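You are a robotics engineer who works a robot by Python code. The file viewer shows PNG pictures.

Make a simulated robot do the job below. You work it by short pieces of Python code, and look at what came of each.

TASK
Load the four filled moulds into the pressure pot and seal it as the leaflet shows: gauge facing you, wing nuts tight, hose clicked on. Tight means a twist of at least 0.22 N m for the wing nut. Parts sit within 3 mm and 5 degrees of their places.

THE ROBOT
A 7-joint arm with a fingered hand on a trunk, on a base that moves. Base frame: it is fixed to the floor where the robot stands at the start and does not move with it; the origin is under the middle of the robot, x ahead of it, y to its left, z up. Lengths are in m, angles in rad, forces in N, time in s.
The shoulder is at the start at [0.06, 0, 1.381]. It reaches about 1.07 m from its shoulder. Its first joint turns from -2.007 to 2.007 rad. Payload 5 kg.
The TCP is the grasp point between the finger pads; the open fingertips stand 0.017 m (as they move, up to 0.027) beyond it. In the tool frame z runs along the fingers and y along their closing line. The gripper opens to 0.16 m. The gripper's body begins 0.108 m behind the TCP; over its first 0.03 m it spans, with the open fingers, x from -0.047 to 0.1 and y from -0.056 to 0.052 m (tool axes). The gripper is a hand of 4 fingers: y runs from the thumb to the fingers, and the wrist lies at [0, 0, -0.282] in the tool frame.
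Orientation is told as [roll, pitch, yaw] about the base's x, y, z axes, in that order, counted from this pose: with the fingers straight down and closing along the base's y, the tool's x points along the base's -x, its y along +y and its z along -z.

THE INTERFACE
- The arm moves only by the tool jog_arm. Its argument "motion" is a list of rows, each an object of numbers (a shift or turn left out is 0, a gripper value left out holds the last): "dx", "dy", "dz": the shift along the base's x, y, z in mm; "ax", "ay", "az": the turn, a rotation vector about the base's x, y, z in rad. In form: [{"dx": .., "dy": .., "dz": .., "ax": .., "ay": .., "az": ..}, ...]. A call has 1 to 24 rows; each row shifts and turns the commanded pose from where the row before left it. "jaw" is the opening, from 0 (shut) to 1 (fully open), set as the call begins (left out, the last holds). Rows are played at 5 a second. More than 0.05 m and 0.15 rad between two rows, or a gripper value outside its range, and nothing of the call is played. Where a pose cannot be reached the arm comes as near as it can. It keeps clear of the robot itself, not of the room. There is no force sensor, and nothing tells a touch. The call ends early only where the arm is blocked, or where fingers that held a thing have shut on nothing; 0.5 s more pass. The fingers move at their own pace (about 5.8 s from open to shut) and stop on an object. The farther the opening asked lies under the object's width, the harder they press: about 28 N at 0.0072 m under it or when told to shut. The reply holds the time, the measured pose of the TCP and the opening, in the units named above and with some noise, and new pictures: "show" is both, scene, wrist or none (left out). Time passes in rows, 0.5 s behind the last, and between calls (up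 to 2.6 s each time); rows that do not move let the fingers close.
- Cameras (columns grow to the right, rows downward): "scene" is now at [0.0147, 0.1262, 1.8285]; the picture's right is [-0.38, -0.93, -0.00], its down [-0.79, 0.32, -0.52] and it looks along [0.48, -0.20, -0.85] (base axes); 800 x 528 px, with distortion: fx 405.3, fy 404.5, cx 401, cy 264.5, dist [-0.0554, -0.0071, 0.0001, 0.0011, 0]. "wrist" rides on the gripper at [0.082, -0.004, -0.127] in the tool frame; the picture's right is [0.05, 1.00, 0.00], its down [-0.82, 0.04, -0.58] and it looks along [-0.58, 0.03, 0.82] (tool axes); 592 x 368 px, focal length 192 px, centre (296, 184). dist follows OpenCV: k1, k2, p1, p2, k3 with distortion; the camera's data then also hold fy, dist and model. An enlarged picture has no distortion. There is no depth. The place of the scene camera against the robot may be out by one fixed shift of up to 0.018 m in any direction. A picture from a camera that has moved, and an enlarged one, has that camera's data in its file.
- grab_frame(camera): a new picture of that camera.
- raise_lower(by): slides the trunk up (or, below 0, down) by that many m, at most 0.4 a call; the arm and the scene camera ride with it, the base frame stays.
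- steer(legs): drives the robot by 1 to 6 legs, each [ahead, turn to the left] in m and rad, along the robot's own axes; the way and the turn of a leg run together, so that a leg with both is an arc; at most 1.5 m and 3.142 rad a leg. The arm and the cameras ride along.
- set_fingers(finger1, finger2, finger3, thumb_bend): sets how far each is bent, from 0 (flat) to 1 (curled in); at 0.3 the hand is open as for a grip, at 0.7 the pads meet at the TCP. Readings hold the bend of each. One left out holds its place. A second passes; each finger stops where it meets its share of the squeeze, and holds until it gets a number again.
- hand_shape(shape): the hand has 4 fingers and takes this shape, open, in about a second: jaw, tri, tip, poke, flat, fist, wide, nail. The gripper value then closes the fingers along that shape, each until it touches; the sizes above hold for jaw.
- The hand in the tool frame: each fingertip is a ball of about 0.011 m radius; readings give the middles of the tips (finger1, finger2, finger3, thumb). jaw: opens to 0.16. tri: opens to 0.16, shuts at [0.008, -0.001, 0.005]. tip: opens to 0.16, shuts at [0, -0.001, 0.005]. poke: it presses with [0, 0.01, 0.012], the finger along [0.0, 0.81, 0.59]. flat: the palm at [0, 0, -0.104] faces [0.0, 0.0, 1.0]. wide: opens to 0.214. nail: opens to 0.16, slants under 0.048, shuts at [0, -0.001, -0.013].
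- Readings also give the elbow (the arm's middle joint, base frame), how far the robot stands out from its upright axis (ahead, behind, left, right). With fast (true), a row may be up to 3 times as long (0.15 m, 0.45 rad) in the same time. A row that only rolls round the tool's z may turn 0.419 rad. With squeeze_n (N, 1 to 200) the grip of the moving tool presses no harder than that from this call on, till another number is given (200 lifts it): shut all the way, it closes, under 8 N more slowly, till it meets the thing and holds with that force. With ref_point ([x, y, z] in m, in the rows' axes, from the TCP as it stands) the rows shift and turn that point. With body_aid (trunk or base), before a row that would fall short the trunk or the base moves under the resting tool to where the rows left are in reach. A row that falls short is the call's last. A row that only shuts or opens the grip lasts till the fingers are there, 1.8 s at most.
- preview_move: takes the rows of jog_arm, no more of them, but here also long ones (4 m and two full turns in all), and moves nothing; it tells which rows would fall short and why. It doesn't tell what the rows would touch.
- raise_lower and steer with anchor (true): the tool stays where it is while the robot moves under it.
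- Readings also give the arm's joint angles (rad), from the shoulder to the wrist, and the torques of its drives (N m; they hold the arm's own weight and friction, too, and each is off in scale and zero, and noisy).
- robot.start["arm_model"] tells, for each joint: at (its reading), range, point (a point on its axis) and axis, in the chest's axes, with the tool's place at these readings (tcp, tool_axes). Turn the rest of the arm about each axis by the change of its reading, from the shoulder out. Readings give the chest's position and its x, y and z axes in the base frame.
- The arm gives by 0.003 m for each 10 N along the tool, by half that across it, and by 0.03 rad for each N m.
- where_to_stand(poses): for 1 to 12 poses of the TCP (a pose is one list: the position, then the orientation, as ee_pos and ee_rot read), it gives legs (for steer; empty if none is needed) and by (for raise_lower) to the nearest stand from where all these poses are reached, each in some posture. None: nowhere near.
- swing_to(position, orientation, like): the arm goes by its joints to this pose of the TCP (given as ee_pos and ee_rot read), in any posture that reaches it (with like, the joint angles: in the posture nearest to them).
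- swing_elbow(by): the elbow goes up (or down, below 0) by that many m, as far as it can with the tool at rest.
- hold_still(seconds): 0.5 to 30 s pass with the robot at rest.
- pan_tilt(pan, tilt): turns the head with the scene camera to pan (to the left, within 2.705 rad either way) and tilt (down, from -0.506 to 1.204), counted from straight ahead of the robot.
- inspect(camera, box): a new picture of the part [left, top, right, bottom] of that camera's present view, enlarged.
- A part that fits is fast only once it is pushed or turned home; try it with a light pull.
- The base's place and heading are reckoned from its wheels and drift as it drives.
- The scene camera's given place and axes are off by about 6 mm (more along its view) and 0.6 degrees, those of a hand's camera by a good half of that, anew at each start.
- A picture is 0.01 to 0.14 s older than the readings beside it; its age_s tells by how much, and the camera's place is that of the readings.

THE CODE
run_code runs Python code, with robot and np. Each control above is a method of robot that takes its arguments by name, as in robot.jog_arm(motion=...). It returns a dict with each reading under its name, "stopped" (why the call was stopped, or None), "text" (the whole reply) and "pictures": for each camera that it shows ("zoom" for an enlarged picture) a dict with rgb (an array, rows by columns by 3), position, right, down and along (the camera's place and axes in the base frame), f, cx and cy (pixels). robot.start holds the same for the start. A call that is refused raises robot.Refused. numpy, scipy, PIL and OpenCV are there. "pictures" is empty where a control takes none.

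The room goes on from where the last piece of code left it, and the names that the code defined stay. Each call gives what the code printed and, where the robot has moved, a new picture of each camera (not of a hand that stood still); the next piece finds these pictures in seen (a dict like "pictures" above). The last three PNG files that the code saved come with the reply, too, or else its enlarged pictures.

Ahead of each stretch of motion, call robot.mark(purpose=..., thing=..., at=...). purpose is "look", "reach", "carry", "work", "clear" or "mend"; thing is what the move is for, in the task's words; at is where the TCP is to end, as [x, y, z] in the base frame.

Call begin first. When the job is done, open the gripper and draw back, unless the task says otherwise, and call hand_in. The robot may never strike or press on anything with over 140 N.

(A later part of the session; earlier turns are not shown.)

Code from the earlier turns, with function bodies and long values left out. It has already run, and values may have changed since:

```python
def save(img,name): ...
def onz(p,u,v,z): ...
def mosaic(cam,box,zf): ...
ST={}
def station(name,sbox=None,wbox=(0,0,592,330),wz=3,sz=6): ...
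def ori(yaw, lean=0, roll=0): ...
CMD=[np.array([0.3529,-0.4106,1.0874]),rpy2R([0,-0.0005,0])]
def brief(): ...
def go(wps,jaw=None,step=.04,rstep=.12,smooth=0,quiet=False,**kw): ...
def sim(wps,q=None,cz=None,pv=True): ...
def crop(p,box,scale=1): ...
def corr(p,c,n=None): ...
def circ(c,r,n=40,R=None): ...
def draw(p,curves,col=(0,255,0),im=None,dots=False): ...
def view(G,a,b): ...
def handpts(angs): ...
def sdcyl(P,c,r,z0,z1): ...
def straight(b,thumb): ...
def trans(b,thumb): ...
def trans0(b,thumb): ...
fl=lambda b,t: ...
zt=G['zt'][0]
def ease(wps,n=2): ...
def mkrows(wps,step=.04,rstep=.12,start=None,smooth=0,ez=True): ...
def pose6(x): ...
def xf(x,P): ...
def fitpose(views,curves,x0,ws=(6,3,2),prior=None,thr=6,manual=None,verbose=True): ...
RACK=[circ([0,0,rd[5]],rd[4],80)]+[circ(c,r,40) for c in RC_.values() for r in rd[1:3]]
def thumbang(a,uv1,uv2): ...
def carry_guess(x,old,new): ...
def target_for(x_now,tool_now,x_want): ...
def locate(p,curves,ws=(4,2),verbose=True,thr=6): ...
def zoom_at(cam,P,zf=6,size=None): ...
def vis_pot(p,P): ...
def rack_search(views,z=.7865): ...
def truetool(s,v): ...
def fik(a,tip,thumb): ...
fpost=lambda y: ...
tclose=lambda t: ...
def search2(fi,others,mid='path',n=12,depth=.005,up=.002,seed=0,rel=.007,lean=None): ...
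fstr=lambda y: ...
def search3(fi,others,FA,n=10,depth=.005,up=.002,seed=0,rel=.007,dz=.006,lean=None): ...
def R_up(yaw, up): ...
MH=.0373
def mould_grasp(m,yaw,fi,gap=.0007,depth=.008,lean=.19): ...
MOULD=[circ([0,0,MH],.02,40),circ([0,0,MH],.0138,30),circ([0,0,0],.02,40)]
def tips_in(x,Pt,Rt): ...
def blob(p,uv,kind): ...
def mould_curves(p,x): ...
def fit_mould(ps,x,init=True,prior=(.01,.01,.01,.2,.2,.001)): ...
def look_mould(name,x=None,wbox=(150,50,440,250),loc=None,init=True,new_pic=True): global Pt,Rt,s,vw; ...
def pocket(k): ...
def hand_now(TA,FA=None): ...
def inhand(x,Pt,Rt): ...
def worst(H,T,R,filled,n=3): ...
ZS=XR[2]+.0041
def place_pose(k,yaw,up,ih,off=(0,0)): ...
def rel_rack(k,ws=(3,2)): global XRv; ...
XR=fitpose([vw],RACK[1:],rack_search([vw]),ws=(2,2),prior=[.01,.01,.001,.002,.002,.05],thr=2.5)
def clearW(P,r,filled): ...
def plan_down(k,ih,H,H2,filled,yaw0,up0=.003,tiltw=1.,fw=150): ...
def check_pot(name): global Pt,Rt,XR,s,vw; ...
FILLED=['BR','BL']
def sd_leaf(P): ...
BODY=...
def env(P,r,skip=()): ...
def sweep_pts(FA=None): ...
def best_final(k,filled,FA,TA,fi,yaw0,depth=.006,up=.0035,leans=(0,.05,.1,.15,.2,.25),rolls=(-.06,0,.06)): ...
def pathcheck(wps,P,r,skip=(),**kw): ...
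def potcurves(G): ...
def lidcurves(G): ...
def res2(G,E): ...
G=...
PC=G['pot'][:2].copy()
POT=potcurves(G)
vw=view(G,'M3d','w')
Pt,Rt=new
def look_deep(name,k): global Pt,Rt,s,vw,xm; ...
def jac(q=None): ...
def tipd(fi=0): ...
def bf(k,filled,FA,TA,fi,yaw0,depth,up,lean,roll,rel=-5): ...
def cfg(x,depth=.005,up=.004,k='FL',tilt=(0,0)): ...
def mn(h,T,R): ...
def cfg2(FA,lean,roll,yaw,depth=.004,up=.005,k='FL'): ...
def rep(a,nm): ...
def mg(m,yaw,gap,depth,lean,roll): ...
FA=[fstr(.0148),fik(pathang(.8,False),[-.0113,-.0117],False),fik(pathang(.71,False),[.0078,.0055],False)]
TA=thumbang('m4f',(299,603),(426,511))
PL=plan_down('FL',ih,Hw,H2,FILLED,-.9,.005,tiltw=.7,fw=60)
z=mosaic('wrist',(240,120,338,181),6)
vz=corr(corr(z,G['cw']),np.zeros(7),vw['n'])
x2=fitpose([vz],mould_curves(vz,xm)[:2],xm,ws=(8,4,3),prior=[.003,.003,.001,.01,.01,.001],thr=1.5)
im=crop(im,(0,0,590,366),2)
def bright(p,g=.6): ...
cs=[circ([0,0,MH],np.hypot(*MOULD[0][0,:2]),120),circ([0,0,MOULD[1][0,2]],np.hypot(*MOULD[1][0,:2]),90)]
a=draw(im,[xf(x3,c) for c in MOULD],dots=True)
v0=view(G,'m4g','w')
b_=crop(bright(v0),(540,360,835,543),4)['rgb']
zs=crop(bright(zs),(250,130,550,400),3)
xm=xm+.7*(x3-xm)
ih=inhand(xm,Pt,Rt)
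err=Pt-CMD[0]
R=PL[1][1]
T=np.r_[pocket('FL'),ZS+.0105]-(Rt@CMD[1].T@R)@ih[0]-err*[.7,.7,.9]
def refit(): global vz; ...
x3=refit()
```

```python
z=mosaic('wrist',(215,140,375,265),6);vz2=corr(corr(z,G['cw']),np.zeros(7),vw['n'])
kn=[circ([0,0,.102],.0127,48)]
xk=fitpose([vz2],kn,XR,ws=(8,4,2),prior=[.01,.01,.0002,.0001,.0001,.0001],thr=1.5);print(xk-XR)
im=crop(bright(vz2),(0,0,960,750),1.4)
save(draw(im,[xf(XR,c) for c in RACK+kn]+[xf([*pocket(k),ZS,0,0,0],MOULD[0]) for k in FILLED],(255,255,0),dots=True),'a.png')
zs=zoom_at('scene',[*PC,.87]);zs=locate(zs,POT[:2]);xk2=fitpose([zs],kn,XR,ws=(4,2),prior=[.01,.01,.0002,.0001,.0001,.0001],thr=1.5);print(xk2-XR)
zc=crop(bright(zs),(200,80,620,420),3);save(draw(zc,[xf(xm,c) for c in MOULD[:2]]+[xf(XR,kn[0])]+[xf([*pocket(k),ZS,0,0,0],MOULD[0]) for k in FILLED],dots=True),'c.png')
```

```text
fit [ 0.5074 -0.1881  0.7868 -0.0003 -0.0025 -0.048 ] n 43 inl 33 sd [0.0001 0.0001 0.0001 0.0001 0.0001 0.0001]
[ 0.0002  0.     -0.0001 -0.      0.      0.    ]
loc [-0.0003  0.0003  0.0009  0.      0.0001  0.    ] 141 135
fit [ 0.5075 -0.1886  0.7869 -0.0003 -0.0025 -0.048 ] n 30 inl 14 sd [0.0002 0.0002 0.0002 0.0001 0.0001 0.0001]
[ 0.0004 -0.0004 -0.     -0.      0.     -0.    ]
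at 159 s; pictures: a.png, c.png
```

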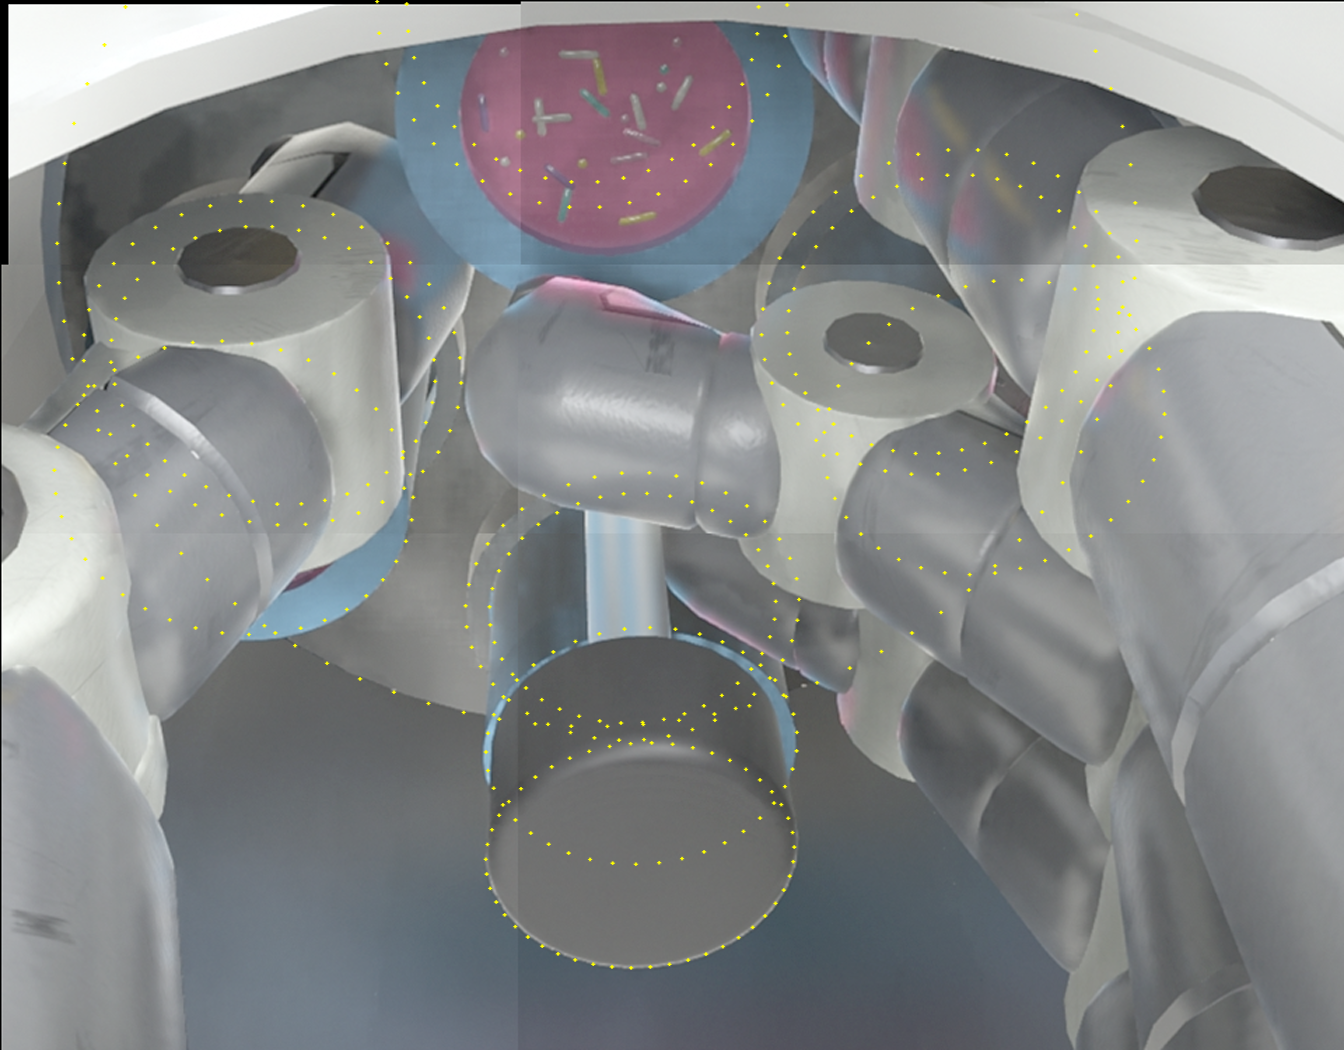

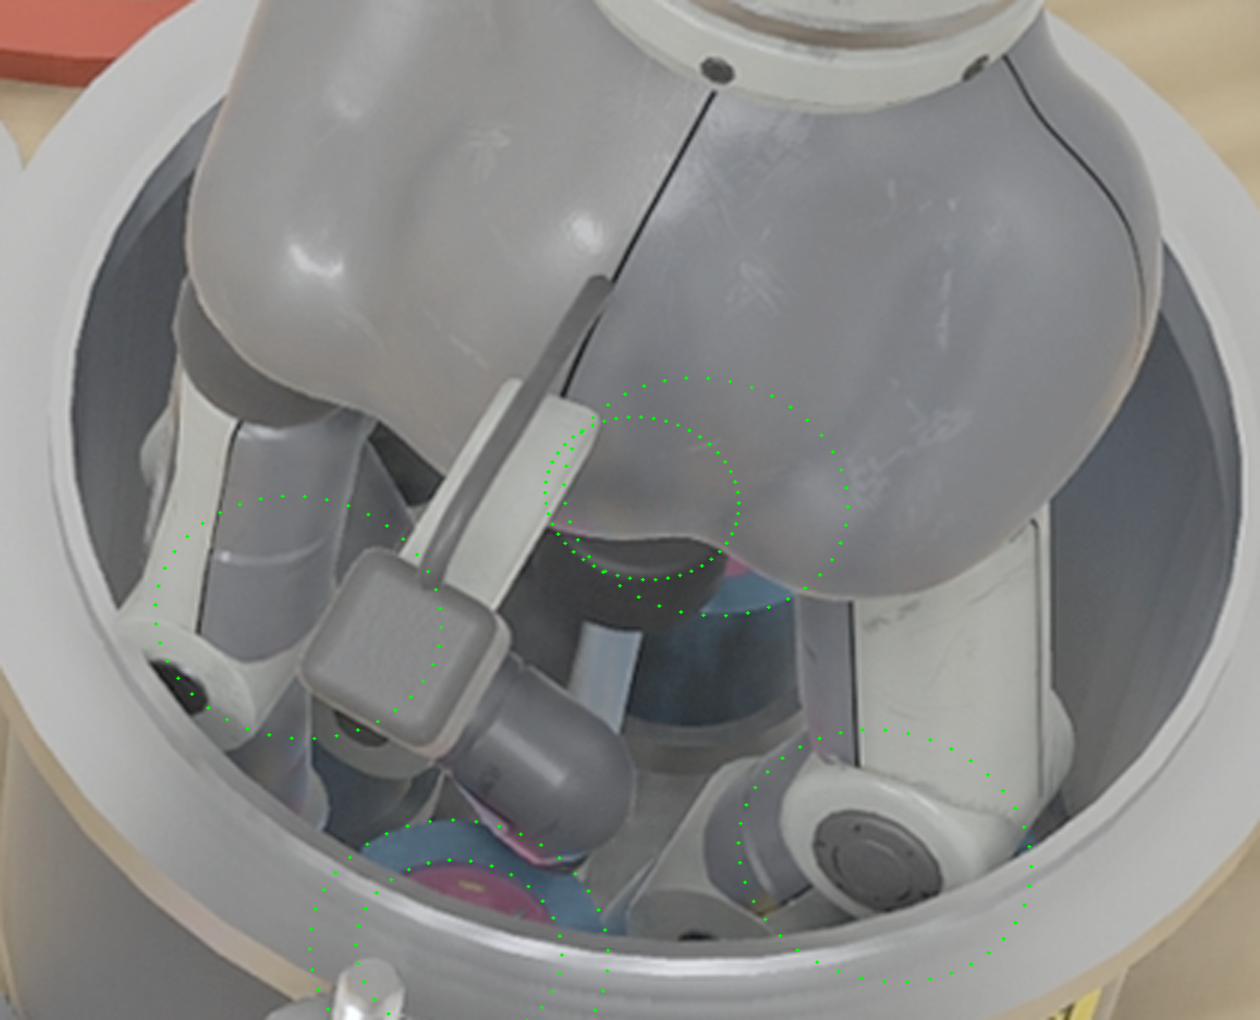

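```python
go([(CMD[0]+[.0001,-.0009,-.001],None),(CMD[0]+[.0002,-.001,-.0055],None)],step=.002)
off=look_deep('m4j','FL');x3=refit()
```

```text
t 160.5 stop None pos [0.4942, -0.1657, 0.8404] rot [0.057, 0.107, -0.923] w 0.0444 | cmd [ 0.4947 -0.1646  0.8385] [ 0.0534  0.1082 -0.9216]
  q [0.798, 0.86, 0.339, 2.117, -0.634, 0.368, -0.775] tau [-0.25, -23.18, 8.45, -1.58, 0.57, 0.11, 0.28] elbow [0.3518, -0.2186, 1.4865] chest 1.2607
  tips [[0.0296, 0.0158, 0.018], [0.0002, -0.0095, -0.0112], [-0.0303, 0.0078, 0.0055], [0.0001, -0.0347, 0.0121]] [0.62, 0.81, 0.71, 0.67]
loc [-0.0001  0.0008  0.001   0.0004 -0.0013 -0.0006] 169 121
err [0.0005 0.0001 0.0017] [ 0.0033 -0.0051 -0.004 ] mould off [ 0.0002 -0.0011  0.0047] [-0.0306 -0.0088]
[(-1.7, 'rod:d3'), (-0.2, 'BL:d3'), (2.2, 'FR:d4'), (2.5, 'wall:d1')]
fit [ 0.4777 -0.1563  0.7952 -0.0164  0.0013  0.0754] n 148 inl 103 sd [0.0002 0.0002 0.0001 0.0049 0.0057 0.001 ]
top shift [ 0.0002  0.     -0.0001] bottom off [ 0.0001 -0.0005  0.0046] [-0.0164  0.0013]
at 160 s; pictures: scene, wrist, a.png, b.png
```

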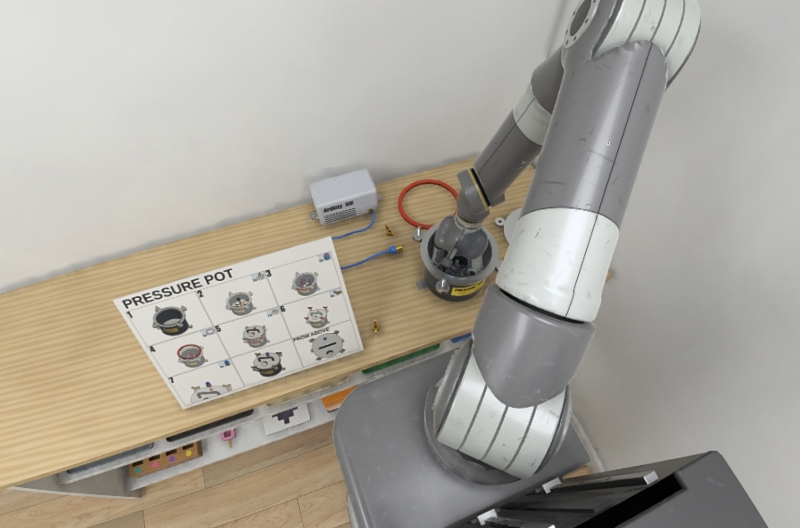

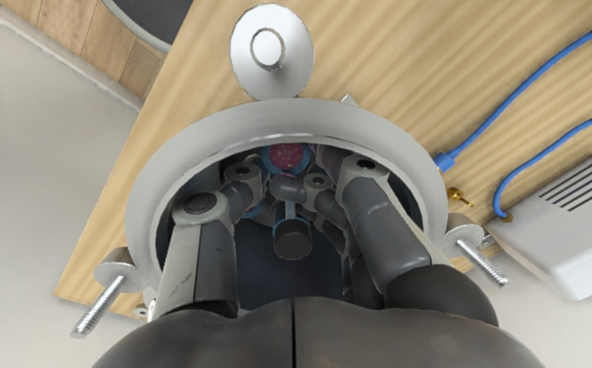

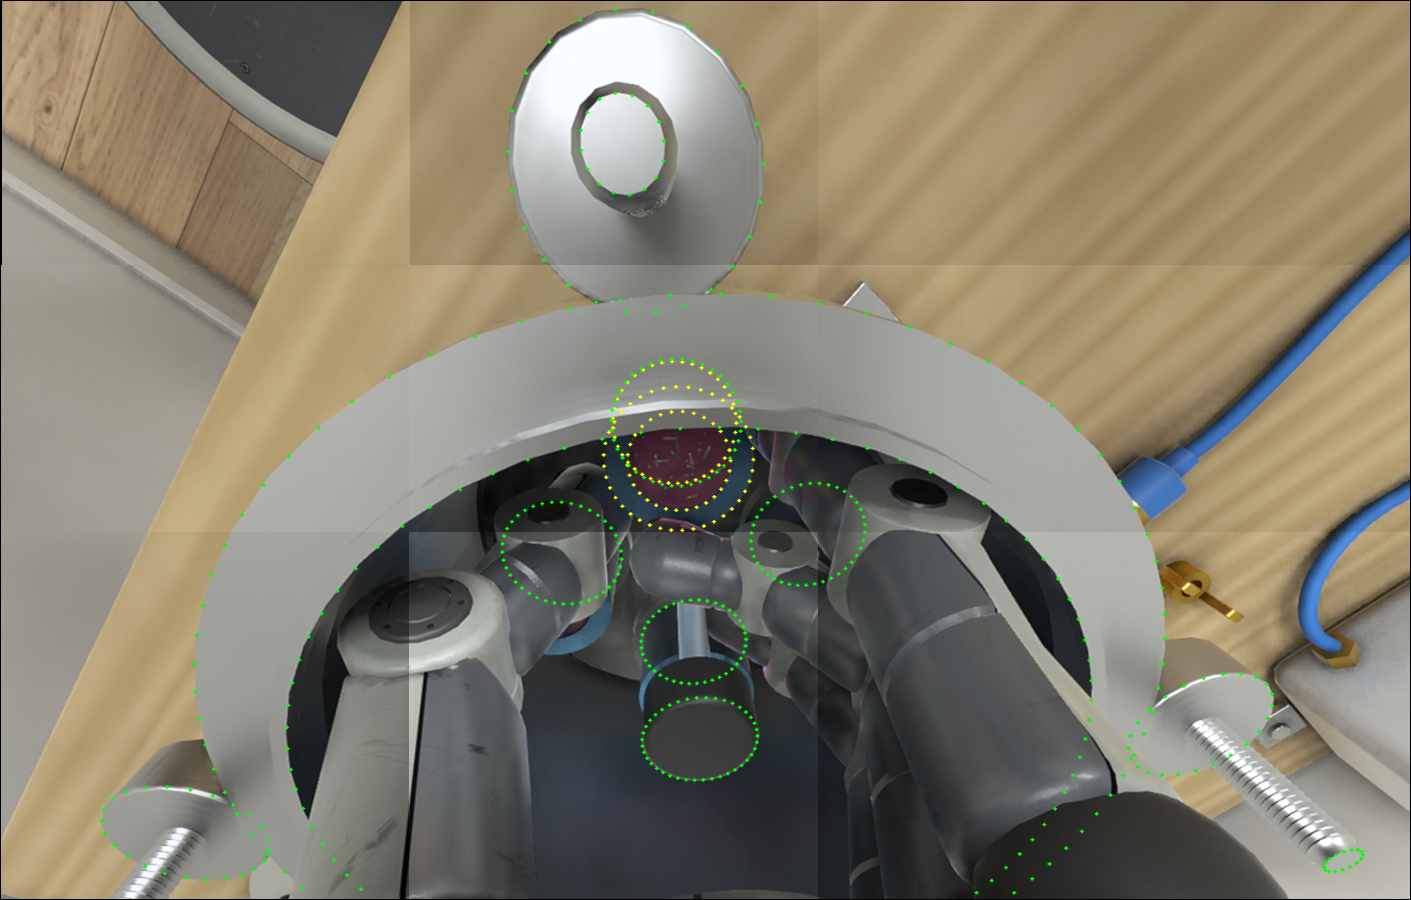

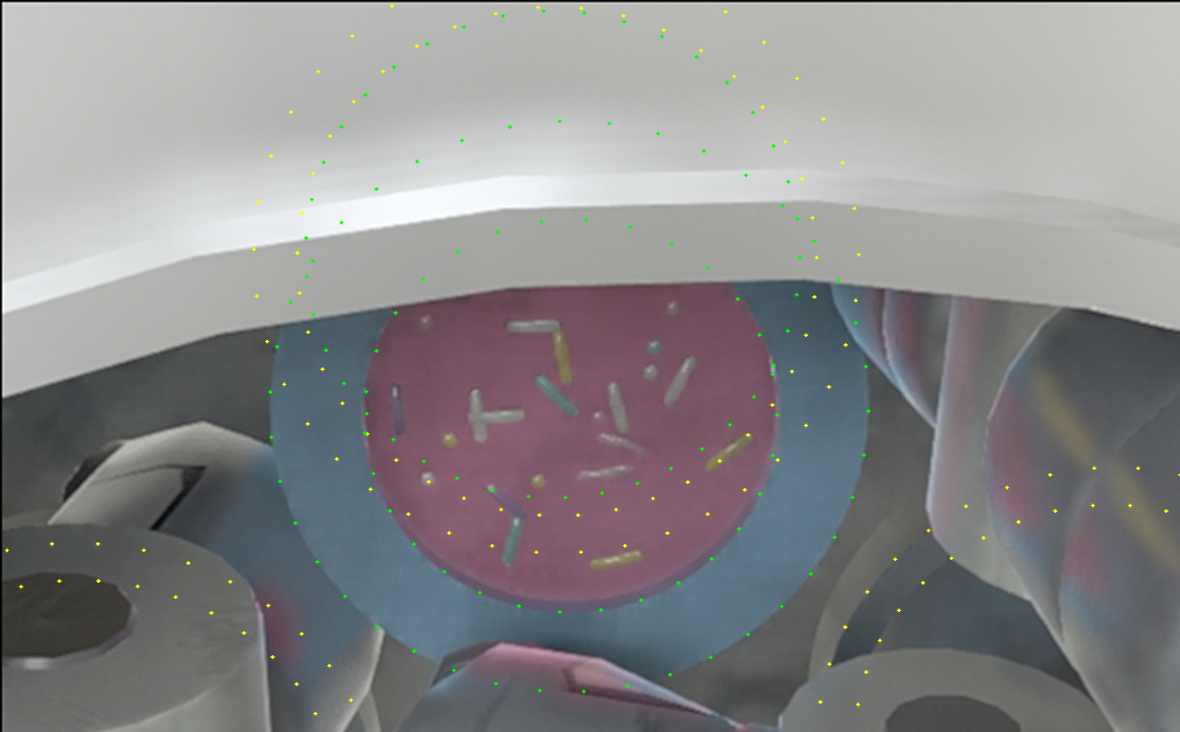

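```python
for b in(.55,.5,.46,.42,.4,.38,.36,.34):
    tip=[-.012-(.7-b)*.2,.004];print(b,fik(TA,tip,True).round(1),fik([-19,29,27],tip,True).round(1))
for da in(0,2,3,4,5,6):
    Hh=hand_now(TA+[-da,0,0],[fstr(.0124)]+FA[1:]);print(da,Hh[0][71],[w for w in worst(Hh,Pt,Rt,FILLED,8) if 'd4' in w[1]],sdcyl(Hh[0][[17,71]]@Rt.T+Pt,pocket('FL'),.02,0,ZS+MH)-.0105)
```

```text
0.55 [-33.5  57.2   3.8] [-29.9  41.2  36.9]
0.5 [-38.   55.7   3.3] [-34.4  39.4  36.7]
0.46 [-40.8  53.2   2.4] [-37.3  36.9  35.7]
0.42 [-42.7  49.5   1.1] [-39.3  33.3  33.8]
0.4 [-43.2  47.    0.3] [-39.9  31.1  32.5]
0.38 [-43.4  44.1  -0.7] [-40.3  28.5  30.9]
0.36 [-43.3  40.6  -1.9] [-40.3  25.5  28.8]
0.34 [-42.6  36.4  -3.2] [-39.9  21.9  26.3]
0 [ 0.     -0.0342  0.0122] [(2.2, 'FR:d4'), (2.9, 'wall:d4')] [-0.0042 -0.0011]
2 [ 0.     -0.0381  0.0123] [(1.0, 'FR:d4'), (1.2, 'wall:d4')] [-0.0042  0.0022]
3 [ 0.     -0.04    0.0123] [(0.3, 'wall:d4'), (0.5, 'FR:d4')] [-0.0042  0.0039]
4 [ 0.     -0.042   0.0122] [(-0.5, 'wall:d4'), (0.1, 'FR:d4')] [-0.0042  0.0056]
5 [ 0.     -0.044   0.0121] [(-1.4, 'wall:d4'), (-0.2, 'FR:d4')] [-0.0042  0.0074]
6 [ 0.     -0.0459  0.012 ] [(-2.2, 'wall:d4'), (-0.3, 'FR:d4')] [-0.0042  0.0092]
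at 160 s; pictures: none, as the robot has not moved
```

```python
robot.mark(purpose='clear',thing='mould',at=PL[-1][0].tolist())
L=robot.set_fingers(thumb_bend=.37);brief();print(tipd())
off=look_deep('m4k','FL');x3=refit()
```

```text
t 161.8 stop None pos [0.4952, -0.1646, 0.84] rot [0.057, 0.107, -0.923] w 0.0558 | cmd [ 0.4947 -0.1646  0.8385] [ 0.0534  0.1082 -0.9216]
  q [0.796, 0.86, 0.339, 2.115, -0.632, 0.372, -0.773] tau [0.13, -22.3, 5.6, -1.1, 0.27, 0.28, 0.2] elbow [0.3526, -0.216, 1.4849] chest 1.2607
  tips [[0.0296, 0.0158, 0.018], [0.0006, -0.0114, -0.012], [-0.0303, 0.0078, 0.0055], [0.0005, -0.0467, 0.0118]] [0.62, 0.81, 0.71, 0.63]
0.06922066165531791
loc [-0.001   0.0012  0.0004 -0.0012 -0.0012 -0.0004] 162 117
err [0.0015 0.0007 0.002 ] [ 0.0032 -0.0042 -0.0045] mould off [ 0.0012 -0.0005  0.005 ] [-0.0307 -0.0079]
[(-0.8, 'BL:d3'), (-0.6, 'rod:d3'), (2.3, 'wall:d1'), (2.6, 'FR:d4')]
fit [ 0.4765 -0.1484  0.7998  0.174   0.0187  0.075 ] n 96 inl 43 sd [0.0002 0.0002 0.0003 0.0051 0.0048 0.001 ]
top shift [-0.0013  0.0003  0.0035] bottom off [-0.0011  0.0074  0.0091] [0.174  0.0187]
at 162 s; pictures: scene, wrist, a.png, b.png
```

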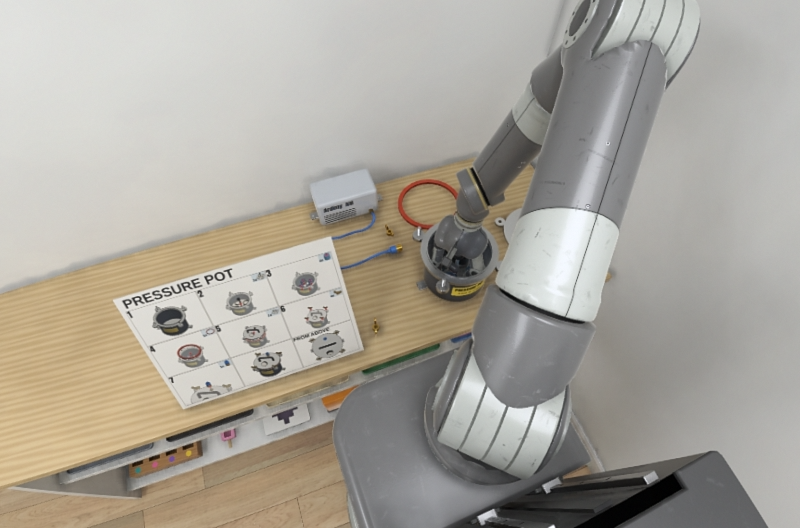

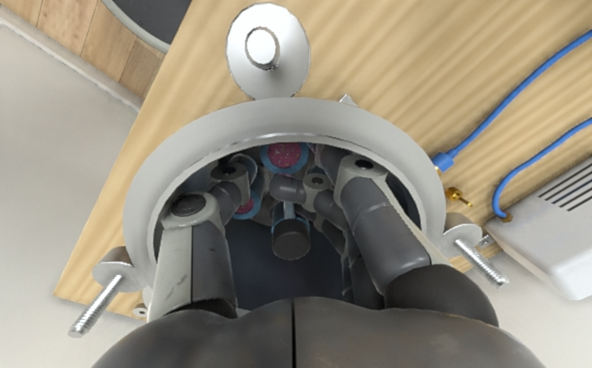

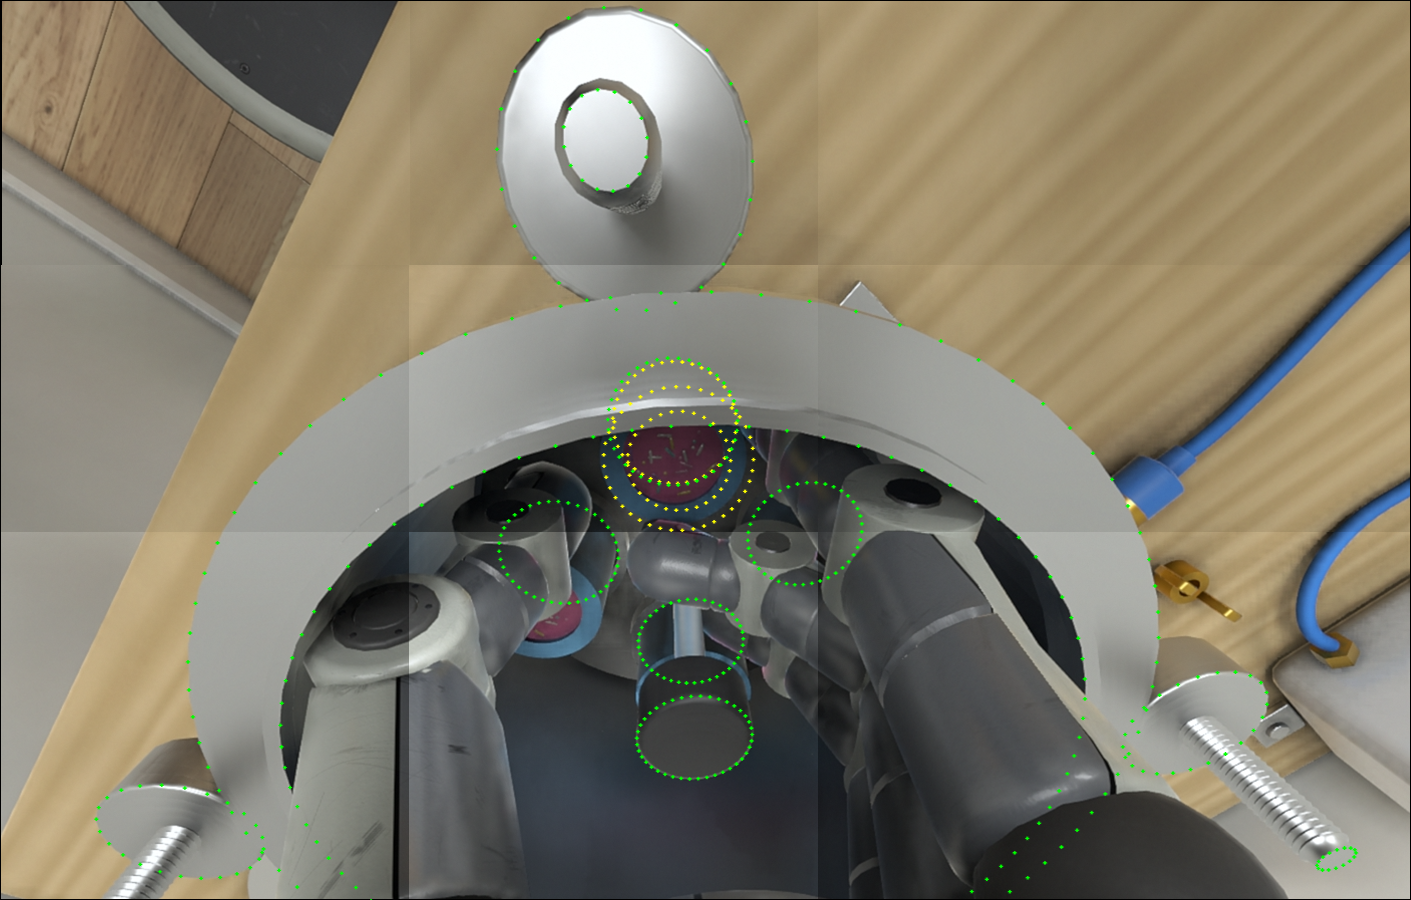

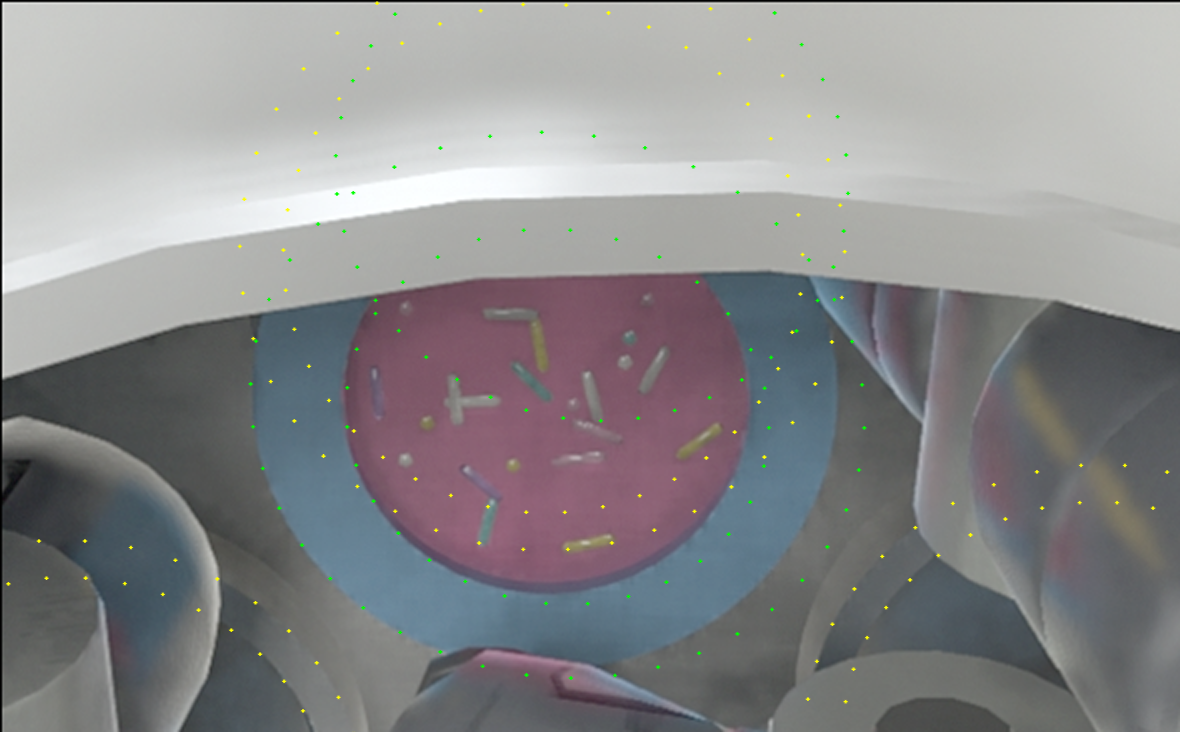

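```python
x3=fitpose([vz],cs,[*pocket('FL'),ZS,0,0,0],ws=(8,4,2),prior=[.003,.003,.003,.005,.005,.001],thr=1.5);print(x3[:3]-[*pocket('FL'),ZS],x3[3:5])
b=np.array([-.0005,.001,0])
go([(PL[1][0]+b*[2,.5,0],PL[1][1]),(PL[2][0]+b,PL[2][1])],step=.0048)
L=robot.set_fingers(thumb_bend=.6);brief()
xm=x3;off=look_deep('m4l','FL');print(Pt-PL[2][0])
```

```text
fit [ 0.4778 -0.1564  0.7915  0.001  -0.0016  0.    ] n 149 inl 104 sd [0.0001 0.0001 0.0001 0.0036 0.0039 0.001 ]
[ 0.0002 -0.0006  0.0009] [ 0.001  -0.0016]
t 163.1 stop None pos [0.4974, -0.1631, 0.8569] rot [0.06, 0.116, -0.906] w 0.068 | cmd [ 0.4974 -0.1625  0.8551] [ 0.0597  0.1175 -0.8992]
  q [0.824, 0.826, 0.377, 2.124, -0.63, 0.417, -0.815] tau [-0.29, -22.2, 7.61, -1.58, 0.42, 0.18, 0.17] elbow [0.3443, -0.2175, 1.496] chest 1.2607
  tips [[0.0296, 0.0158, 0.018], [0.0006, -0.0114, -0.012], [-0.0295, 0.0086, 0.0045], [0.0, -0.0609, 0.0125]] [0.62, 0.81, 0.71, 0.6]
t 164.4 stop None pos [0.4974, -0.1626, 0.8567] rot [0.06, 0.116, -0.906] w 0.0588 | cmd [ 0.4974 -0.1625  0.8551] [ 0.0597  0.1175 -0.8992]
  q [0.822, 0.827, 0.377, 2.126, -0.628, 0.417, -0.813] tau [0.08, -21.94, 8.46, -1.58, 0.71, -0.14, 0.23] elbow [0.3448, -0.2181, 1.495] chest 1.2607
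  tips [[0.0296, 0.0158, 0.018], [0.0006, -0.0114, -0.012], [-0.0295, 0.0086, 0.0045], [0.0002, -0.05, 0.0107]] [0.62, 0.81, 0.71, 0.6]
loc [ 0.0005  0.0004 -0.0001 -0.0002 -0.0012 -0.0008] 178 141
err [0.0006 0.0016 0.0022] [-0.0009 -0.0036 -0.0054] mould off [0.0017 0.0025 0.0177] [ 0.0081 -0.0002]
[(-0.4, 'wall:d1'), (3.0, 'rod:d3'), (3.2, 'knob:d2'), (7.1, 'wall:d4')]
[0.0001 0.0026 0.0022]
at 164 s; pictures: scene, wrist, a.png
```

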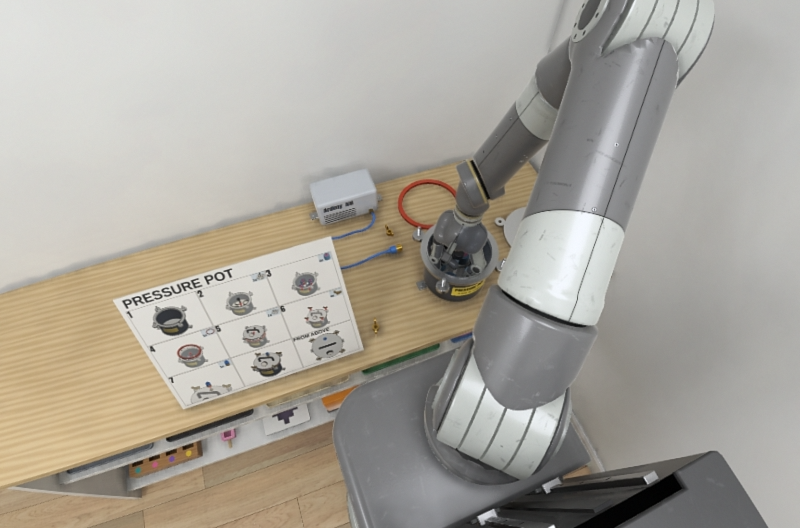

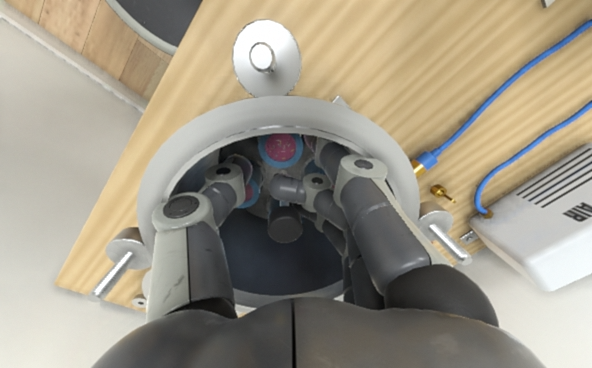

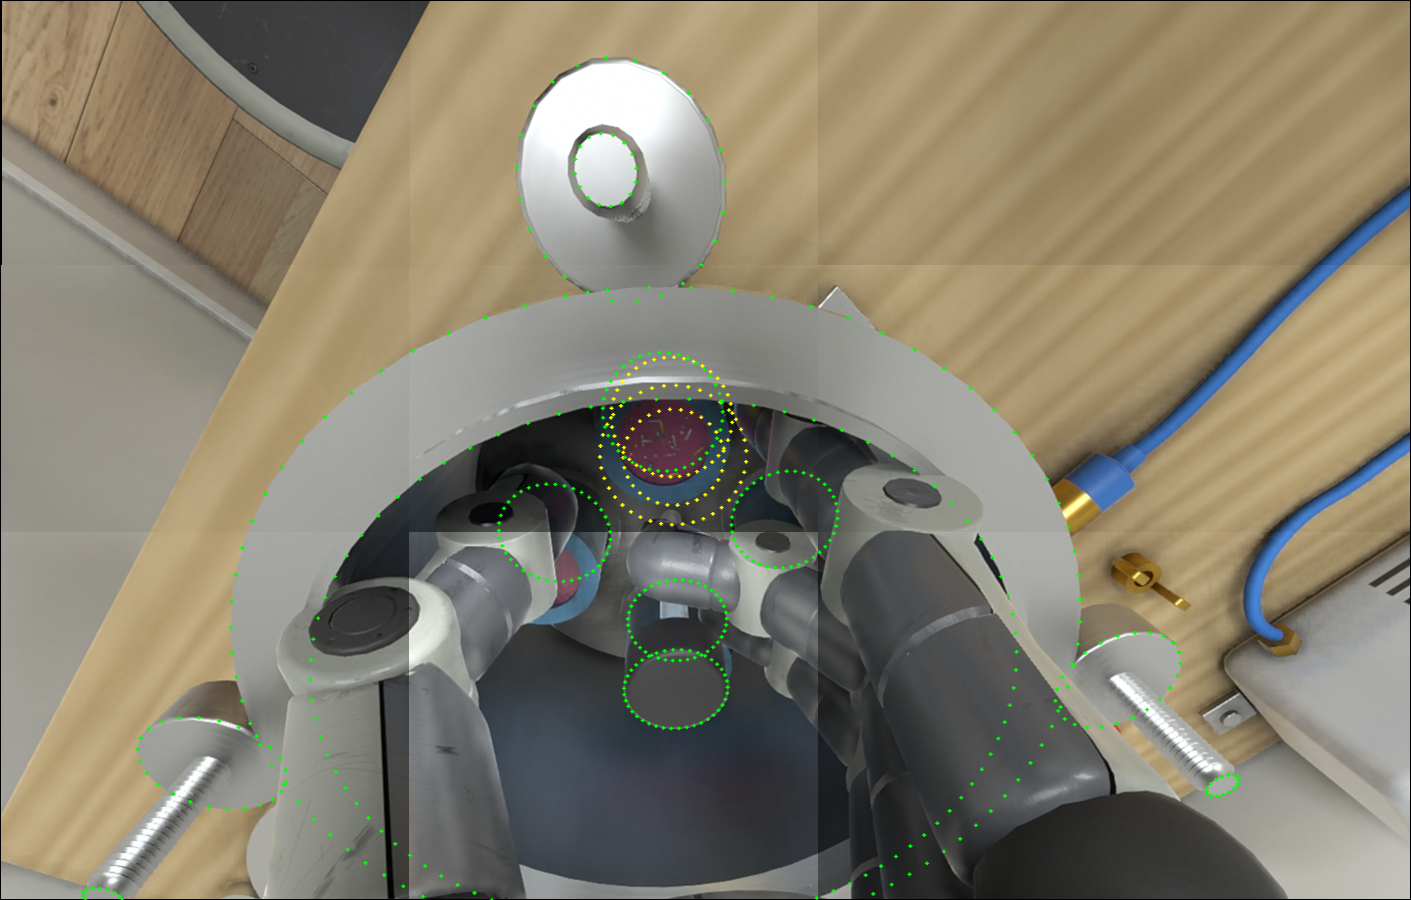

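```python
b=np.array([0,.0006,-.001])
go([(p[0]+b,p[1],.0085) for p in PL[3:8]]+[(p[0]+b,p[1],.016) for p in PL[8:]],step=.016)
FILLED.append('FL');check_pot('m4z')
```

```text
t 167.4 stop None pos [0.5025, -0.1616, 0.9598] rot [0.071, 0.12, -0.849] w 0.0439 | cmd [ 0.5032 -0.1622  0.9591] [ 0.0714  0.1212 -0.8457]
  q [0.997, 0.62, 0.593, 2.159, -0.585, 0.67, -1.011] tau [-0.37, -19.65, 9.68, -4.39, 0.6, -0.04, 0.29] elbow [0.2786, -0.1987, 1.5575] chest 1.2603
  tips [[0.0298, 0.0145, 0.0182], [0.0006, -0.0114, -0.012], [-0.0295, 0.0086, 0.0045], [-0.0001, -0.0332, 0.0045]] [0.63, 0.81, 0.71, 0.6]
loc [-0.001   0.0002  0.0017 -0.0004  0.     -0.    ] 130 118
fit [ 0.5072 -0.1885  0.7855  0.0034  0.0065 -0.0484] n 205 inl 104 sd [0.0001 0.0001 0.0003 0.0013 0.0015 0.0014]
rack [-0.0004 -0.0001]
BR [-0.0029  0.0026  0.0065]
BL [0.0005 0.0006 0.0014]
FR [-0.0011  0.0004  0.0022]
FL [-0.0001  0.0001  0.0015]
at 167 s; pictures: scene, wrist, a.png
```

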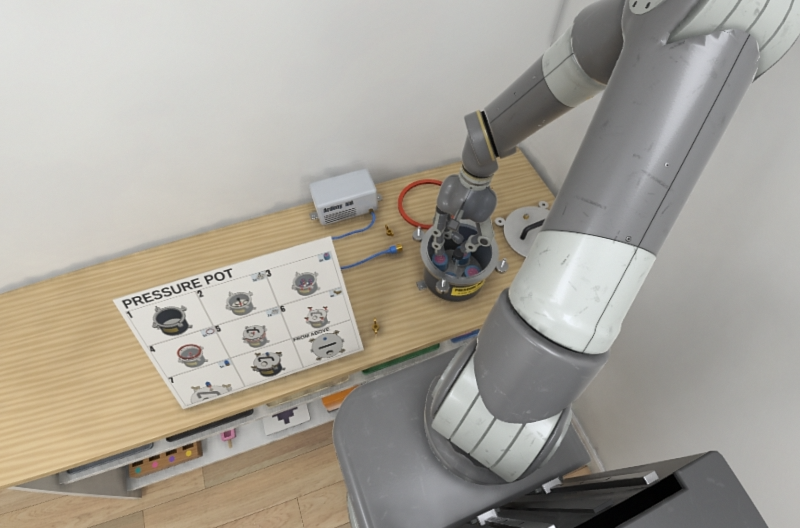

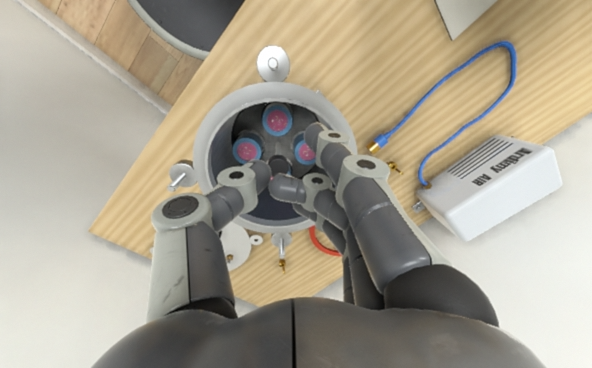

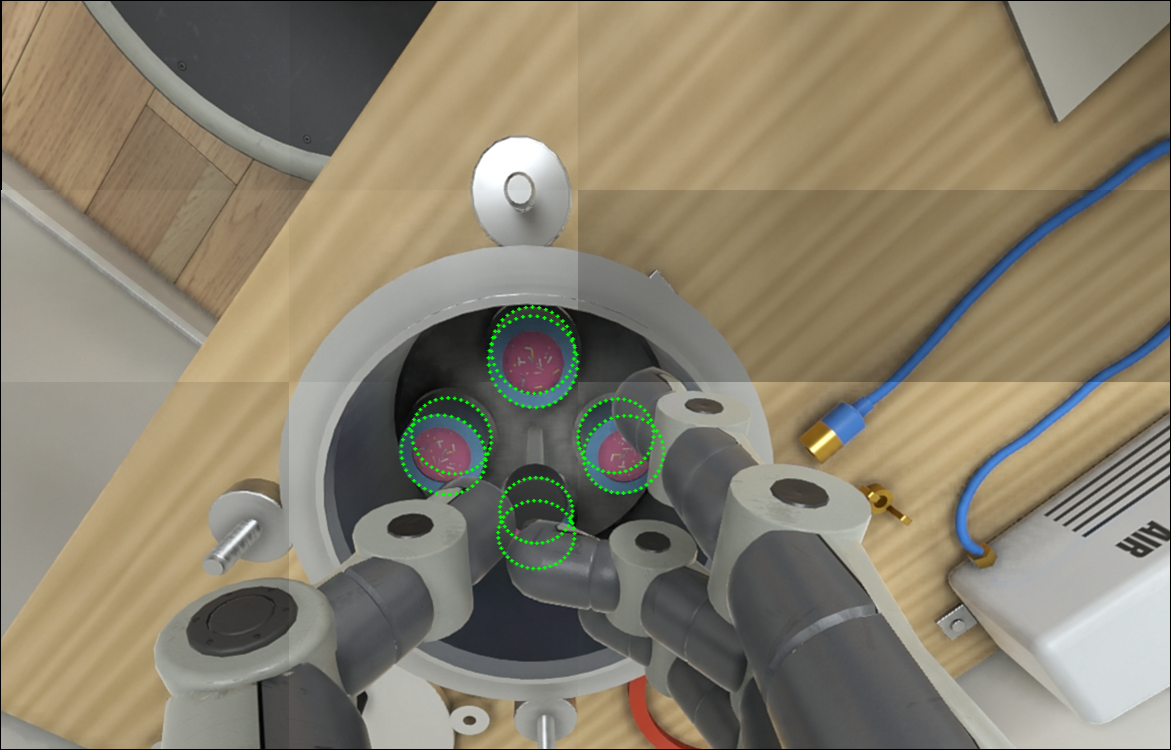

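```python
XR[2]=.7869;XR[3:5]=0
z=mosaic('scene',(110,230,370,415),6);ST['leaf2']={'s':z}
src=np.float32([[113,300],[330,237],[362,351],[185,408]]);ref=robot.grab_frame(camera='scene')['pictures']['scene']
save(z['rgb'],'a.png')
station('g0',sbox=(380,150,560,305),wbox=(0,0,592,330))
```

```text
at 167 s; pictures: a.png
```

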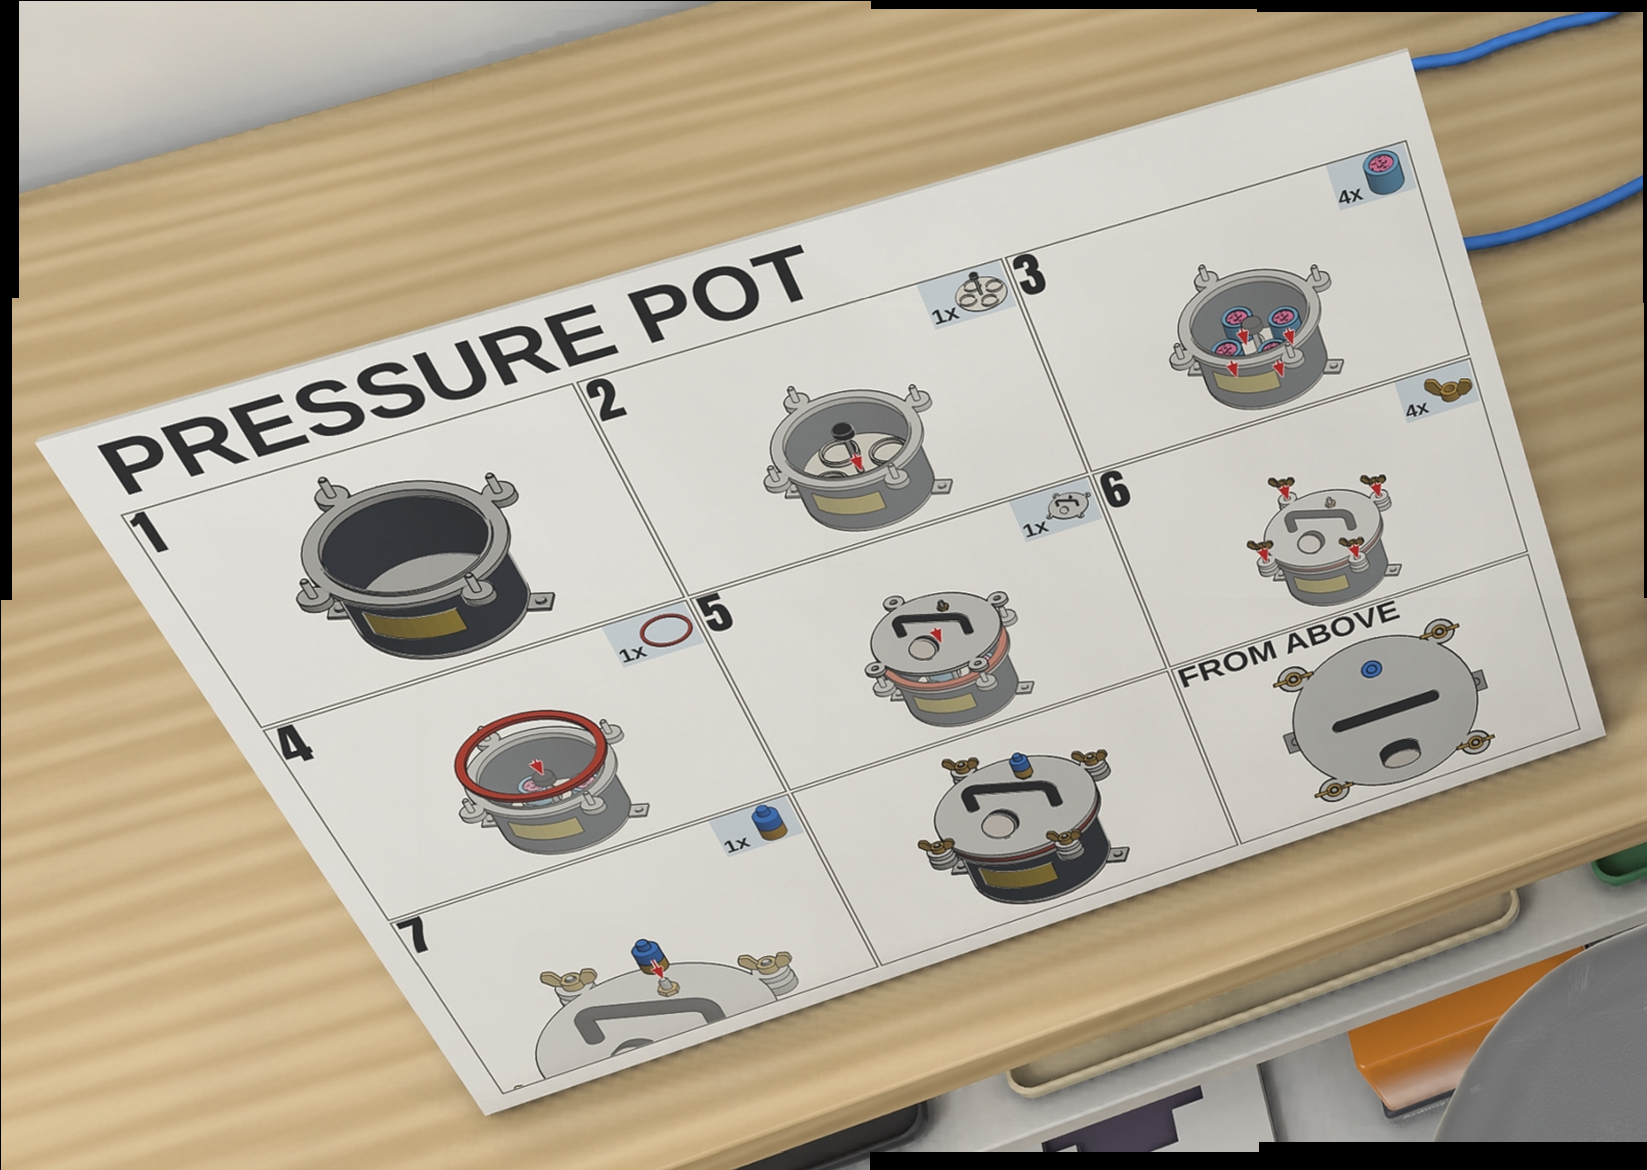

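```python
vs=view(G,'g0','s');vw=locate(view(G,'g0','w'),POT[:2])
print(onz(vw,*(np.array([418,206])*3-np.array([296*3-vw['cx'],184*3-vw['cy']])),zt+.003))
GC=np.array([.7469,-.2232])
def widepts(op):
    y=op/2+.011
    A=[fik([-36,12,8],[y,-.012],False)]*3+[fik([-38,10,10],[-y-.002,-.012],True)]
    P,r,lab=handpts(A);return np.vstack([P,BODY[:,:3]]),np.r_[r,BODY[:,3]],A
for op in(.214,.198):
  P_,r_,A=widepts(op);print(A[0],A[3])
  for yaw in(-.5,-.35,-.2,-.1,0): print(op,yaw,env(P_@ori(yaw).T+[*GC,zt+.001],r_)[:5])
sim([([.62,-.2,.97],ori(-.5)),([*GC,.93],ori(-.2)),([*GC,zt+.001],ori(-.2))])
save(vs['rgb'],'a.png')
```

```text
loc [-0.0011  0.0002  0.0017 -0.0005 -0.0002 -0.    ] 130 119
[ 0.8194 -0.0909  0.7833]
[-50.7696  14.572   11.8903] [-41.3774  -2.2419  -1.5193]
0.214 -0.5 [(1, 'table'), (5, 'comp'), (38, 'wallB'), (41, 'n1'), (50, 'pot')]
0.214 -0.35 [(1, 'table'), (11, 'comp'), (32, 'n1'), (36, 'n2'), (47, 'pot')]
0.214 -0.2 [(1, 'table'), (9, 'comp'), (19, 'n2'), (29, 'n1'), (45, 'pot')]
0.214 -0.1 [(1, 'table'), (8, 'comp'), (9, 'n2'), (31, 'n1'), (46, 'pot')]
0.214 0 [(1, 'table'), (2, 'n2'), (5, 'comp'), (36, 'n1'), (48, 'pot')]
[-56.5598  27.5593  21.4545] [-54.8276  21.2337  20.7965]
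0.198 -0.5 [(0, 'table'), (12, 'comp'), (41, 'wallB'), (47, 'n1'), (50, 'pot')]
0.198 -0.35 [(0, 'table'), (19, 'comp'), (37, 'n2'), (39, 'n1'), (47, 'pot')]
0.198 -0.2 [(0, 'table'), (17, 'comp'), (22, 'n2'), (36, 'n1'), (45, 'pot')]
0.198 -0.1 [(0, 'table'), (13, 'n2'), (16, 'comp'), (38, 'n1'), (46, 'pot')]
0.198 0 [(0, 'table'), (8, 'n2'), (12, 'comp'), (42, 'n1'), (48, 'pot')]
[ 0.62 -0.2   0.97] q [ 0.82  0.75  0.56  1.83 -0.8   0.85 -1.23] err 0.0000 elbow [ 0.331 -0.196  1.522]
[ 0.7469 -0.2232  0.93  ] q [ 0.67  1.07  0.56  1.31 -0.91  1.1  -1.65] err 0.0000 elbow [ 0.41  -0.205  1.418]
[ 0.7469 -0.2232  0.7813] q [ 0.62  1.34  0.5   1.17 -0.95  0.93 -1.58] err 0.0000 elbow [ 0.443 -0.209  1.316]
every row is in reach
fingertips at the last pose, as now bent (base frame): [[0.72, -0.203, 0.764], [0.745, -0.234, 0.794], [0.778, -0.221, 0.777], [0.74, -0.256, 0.778]]
at 167 s; pictures: scene, wrist, a.png
```

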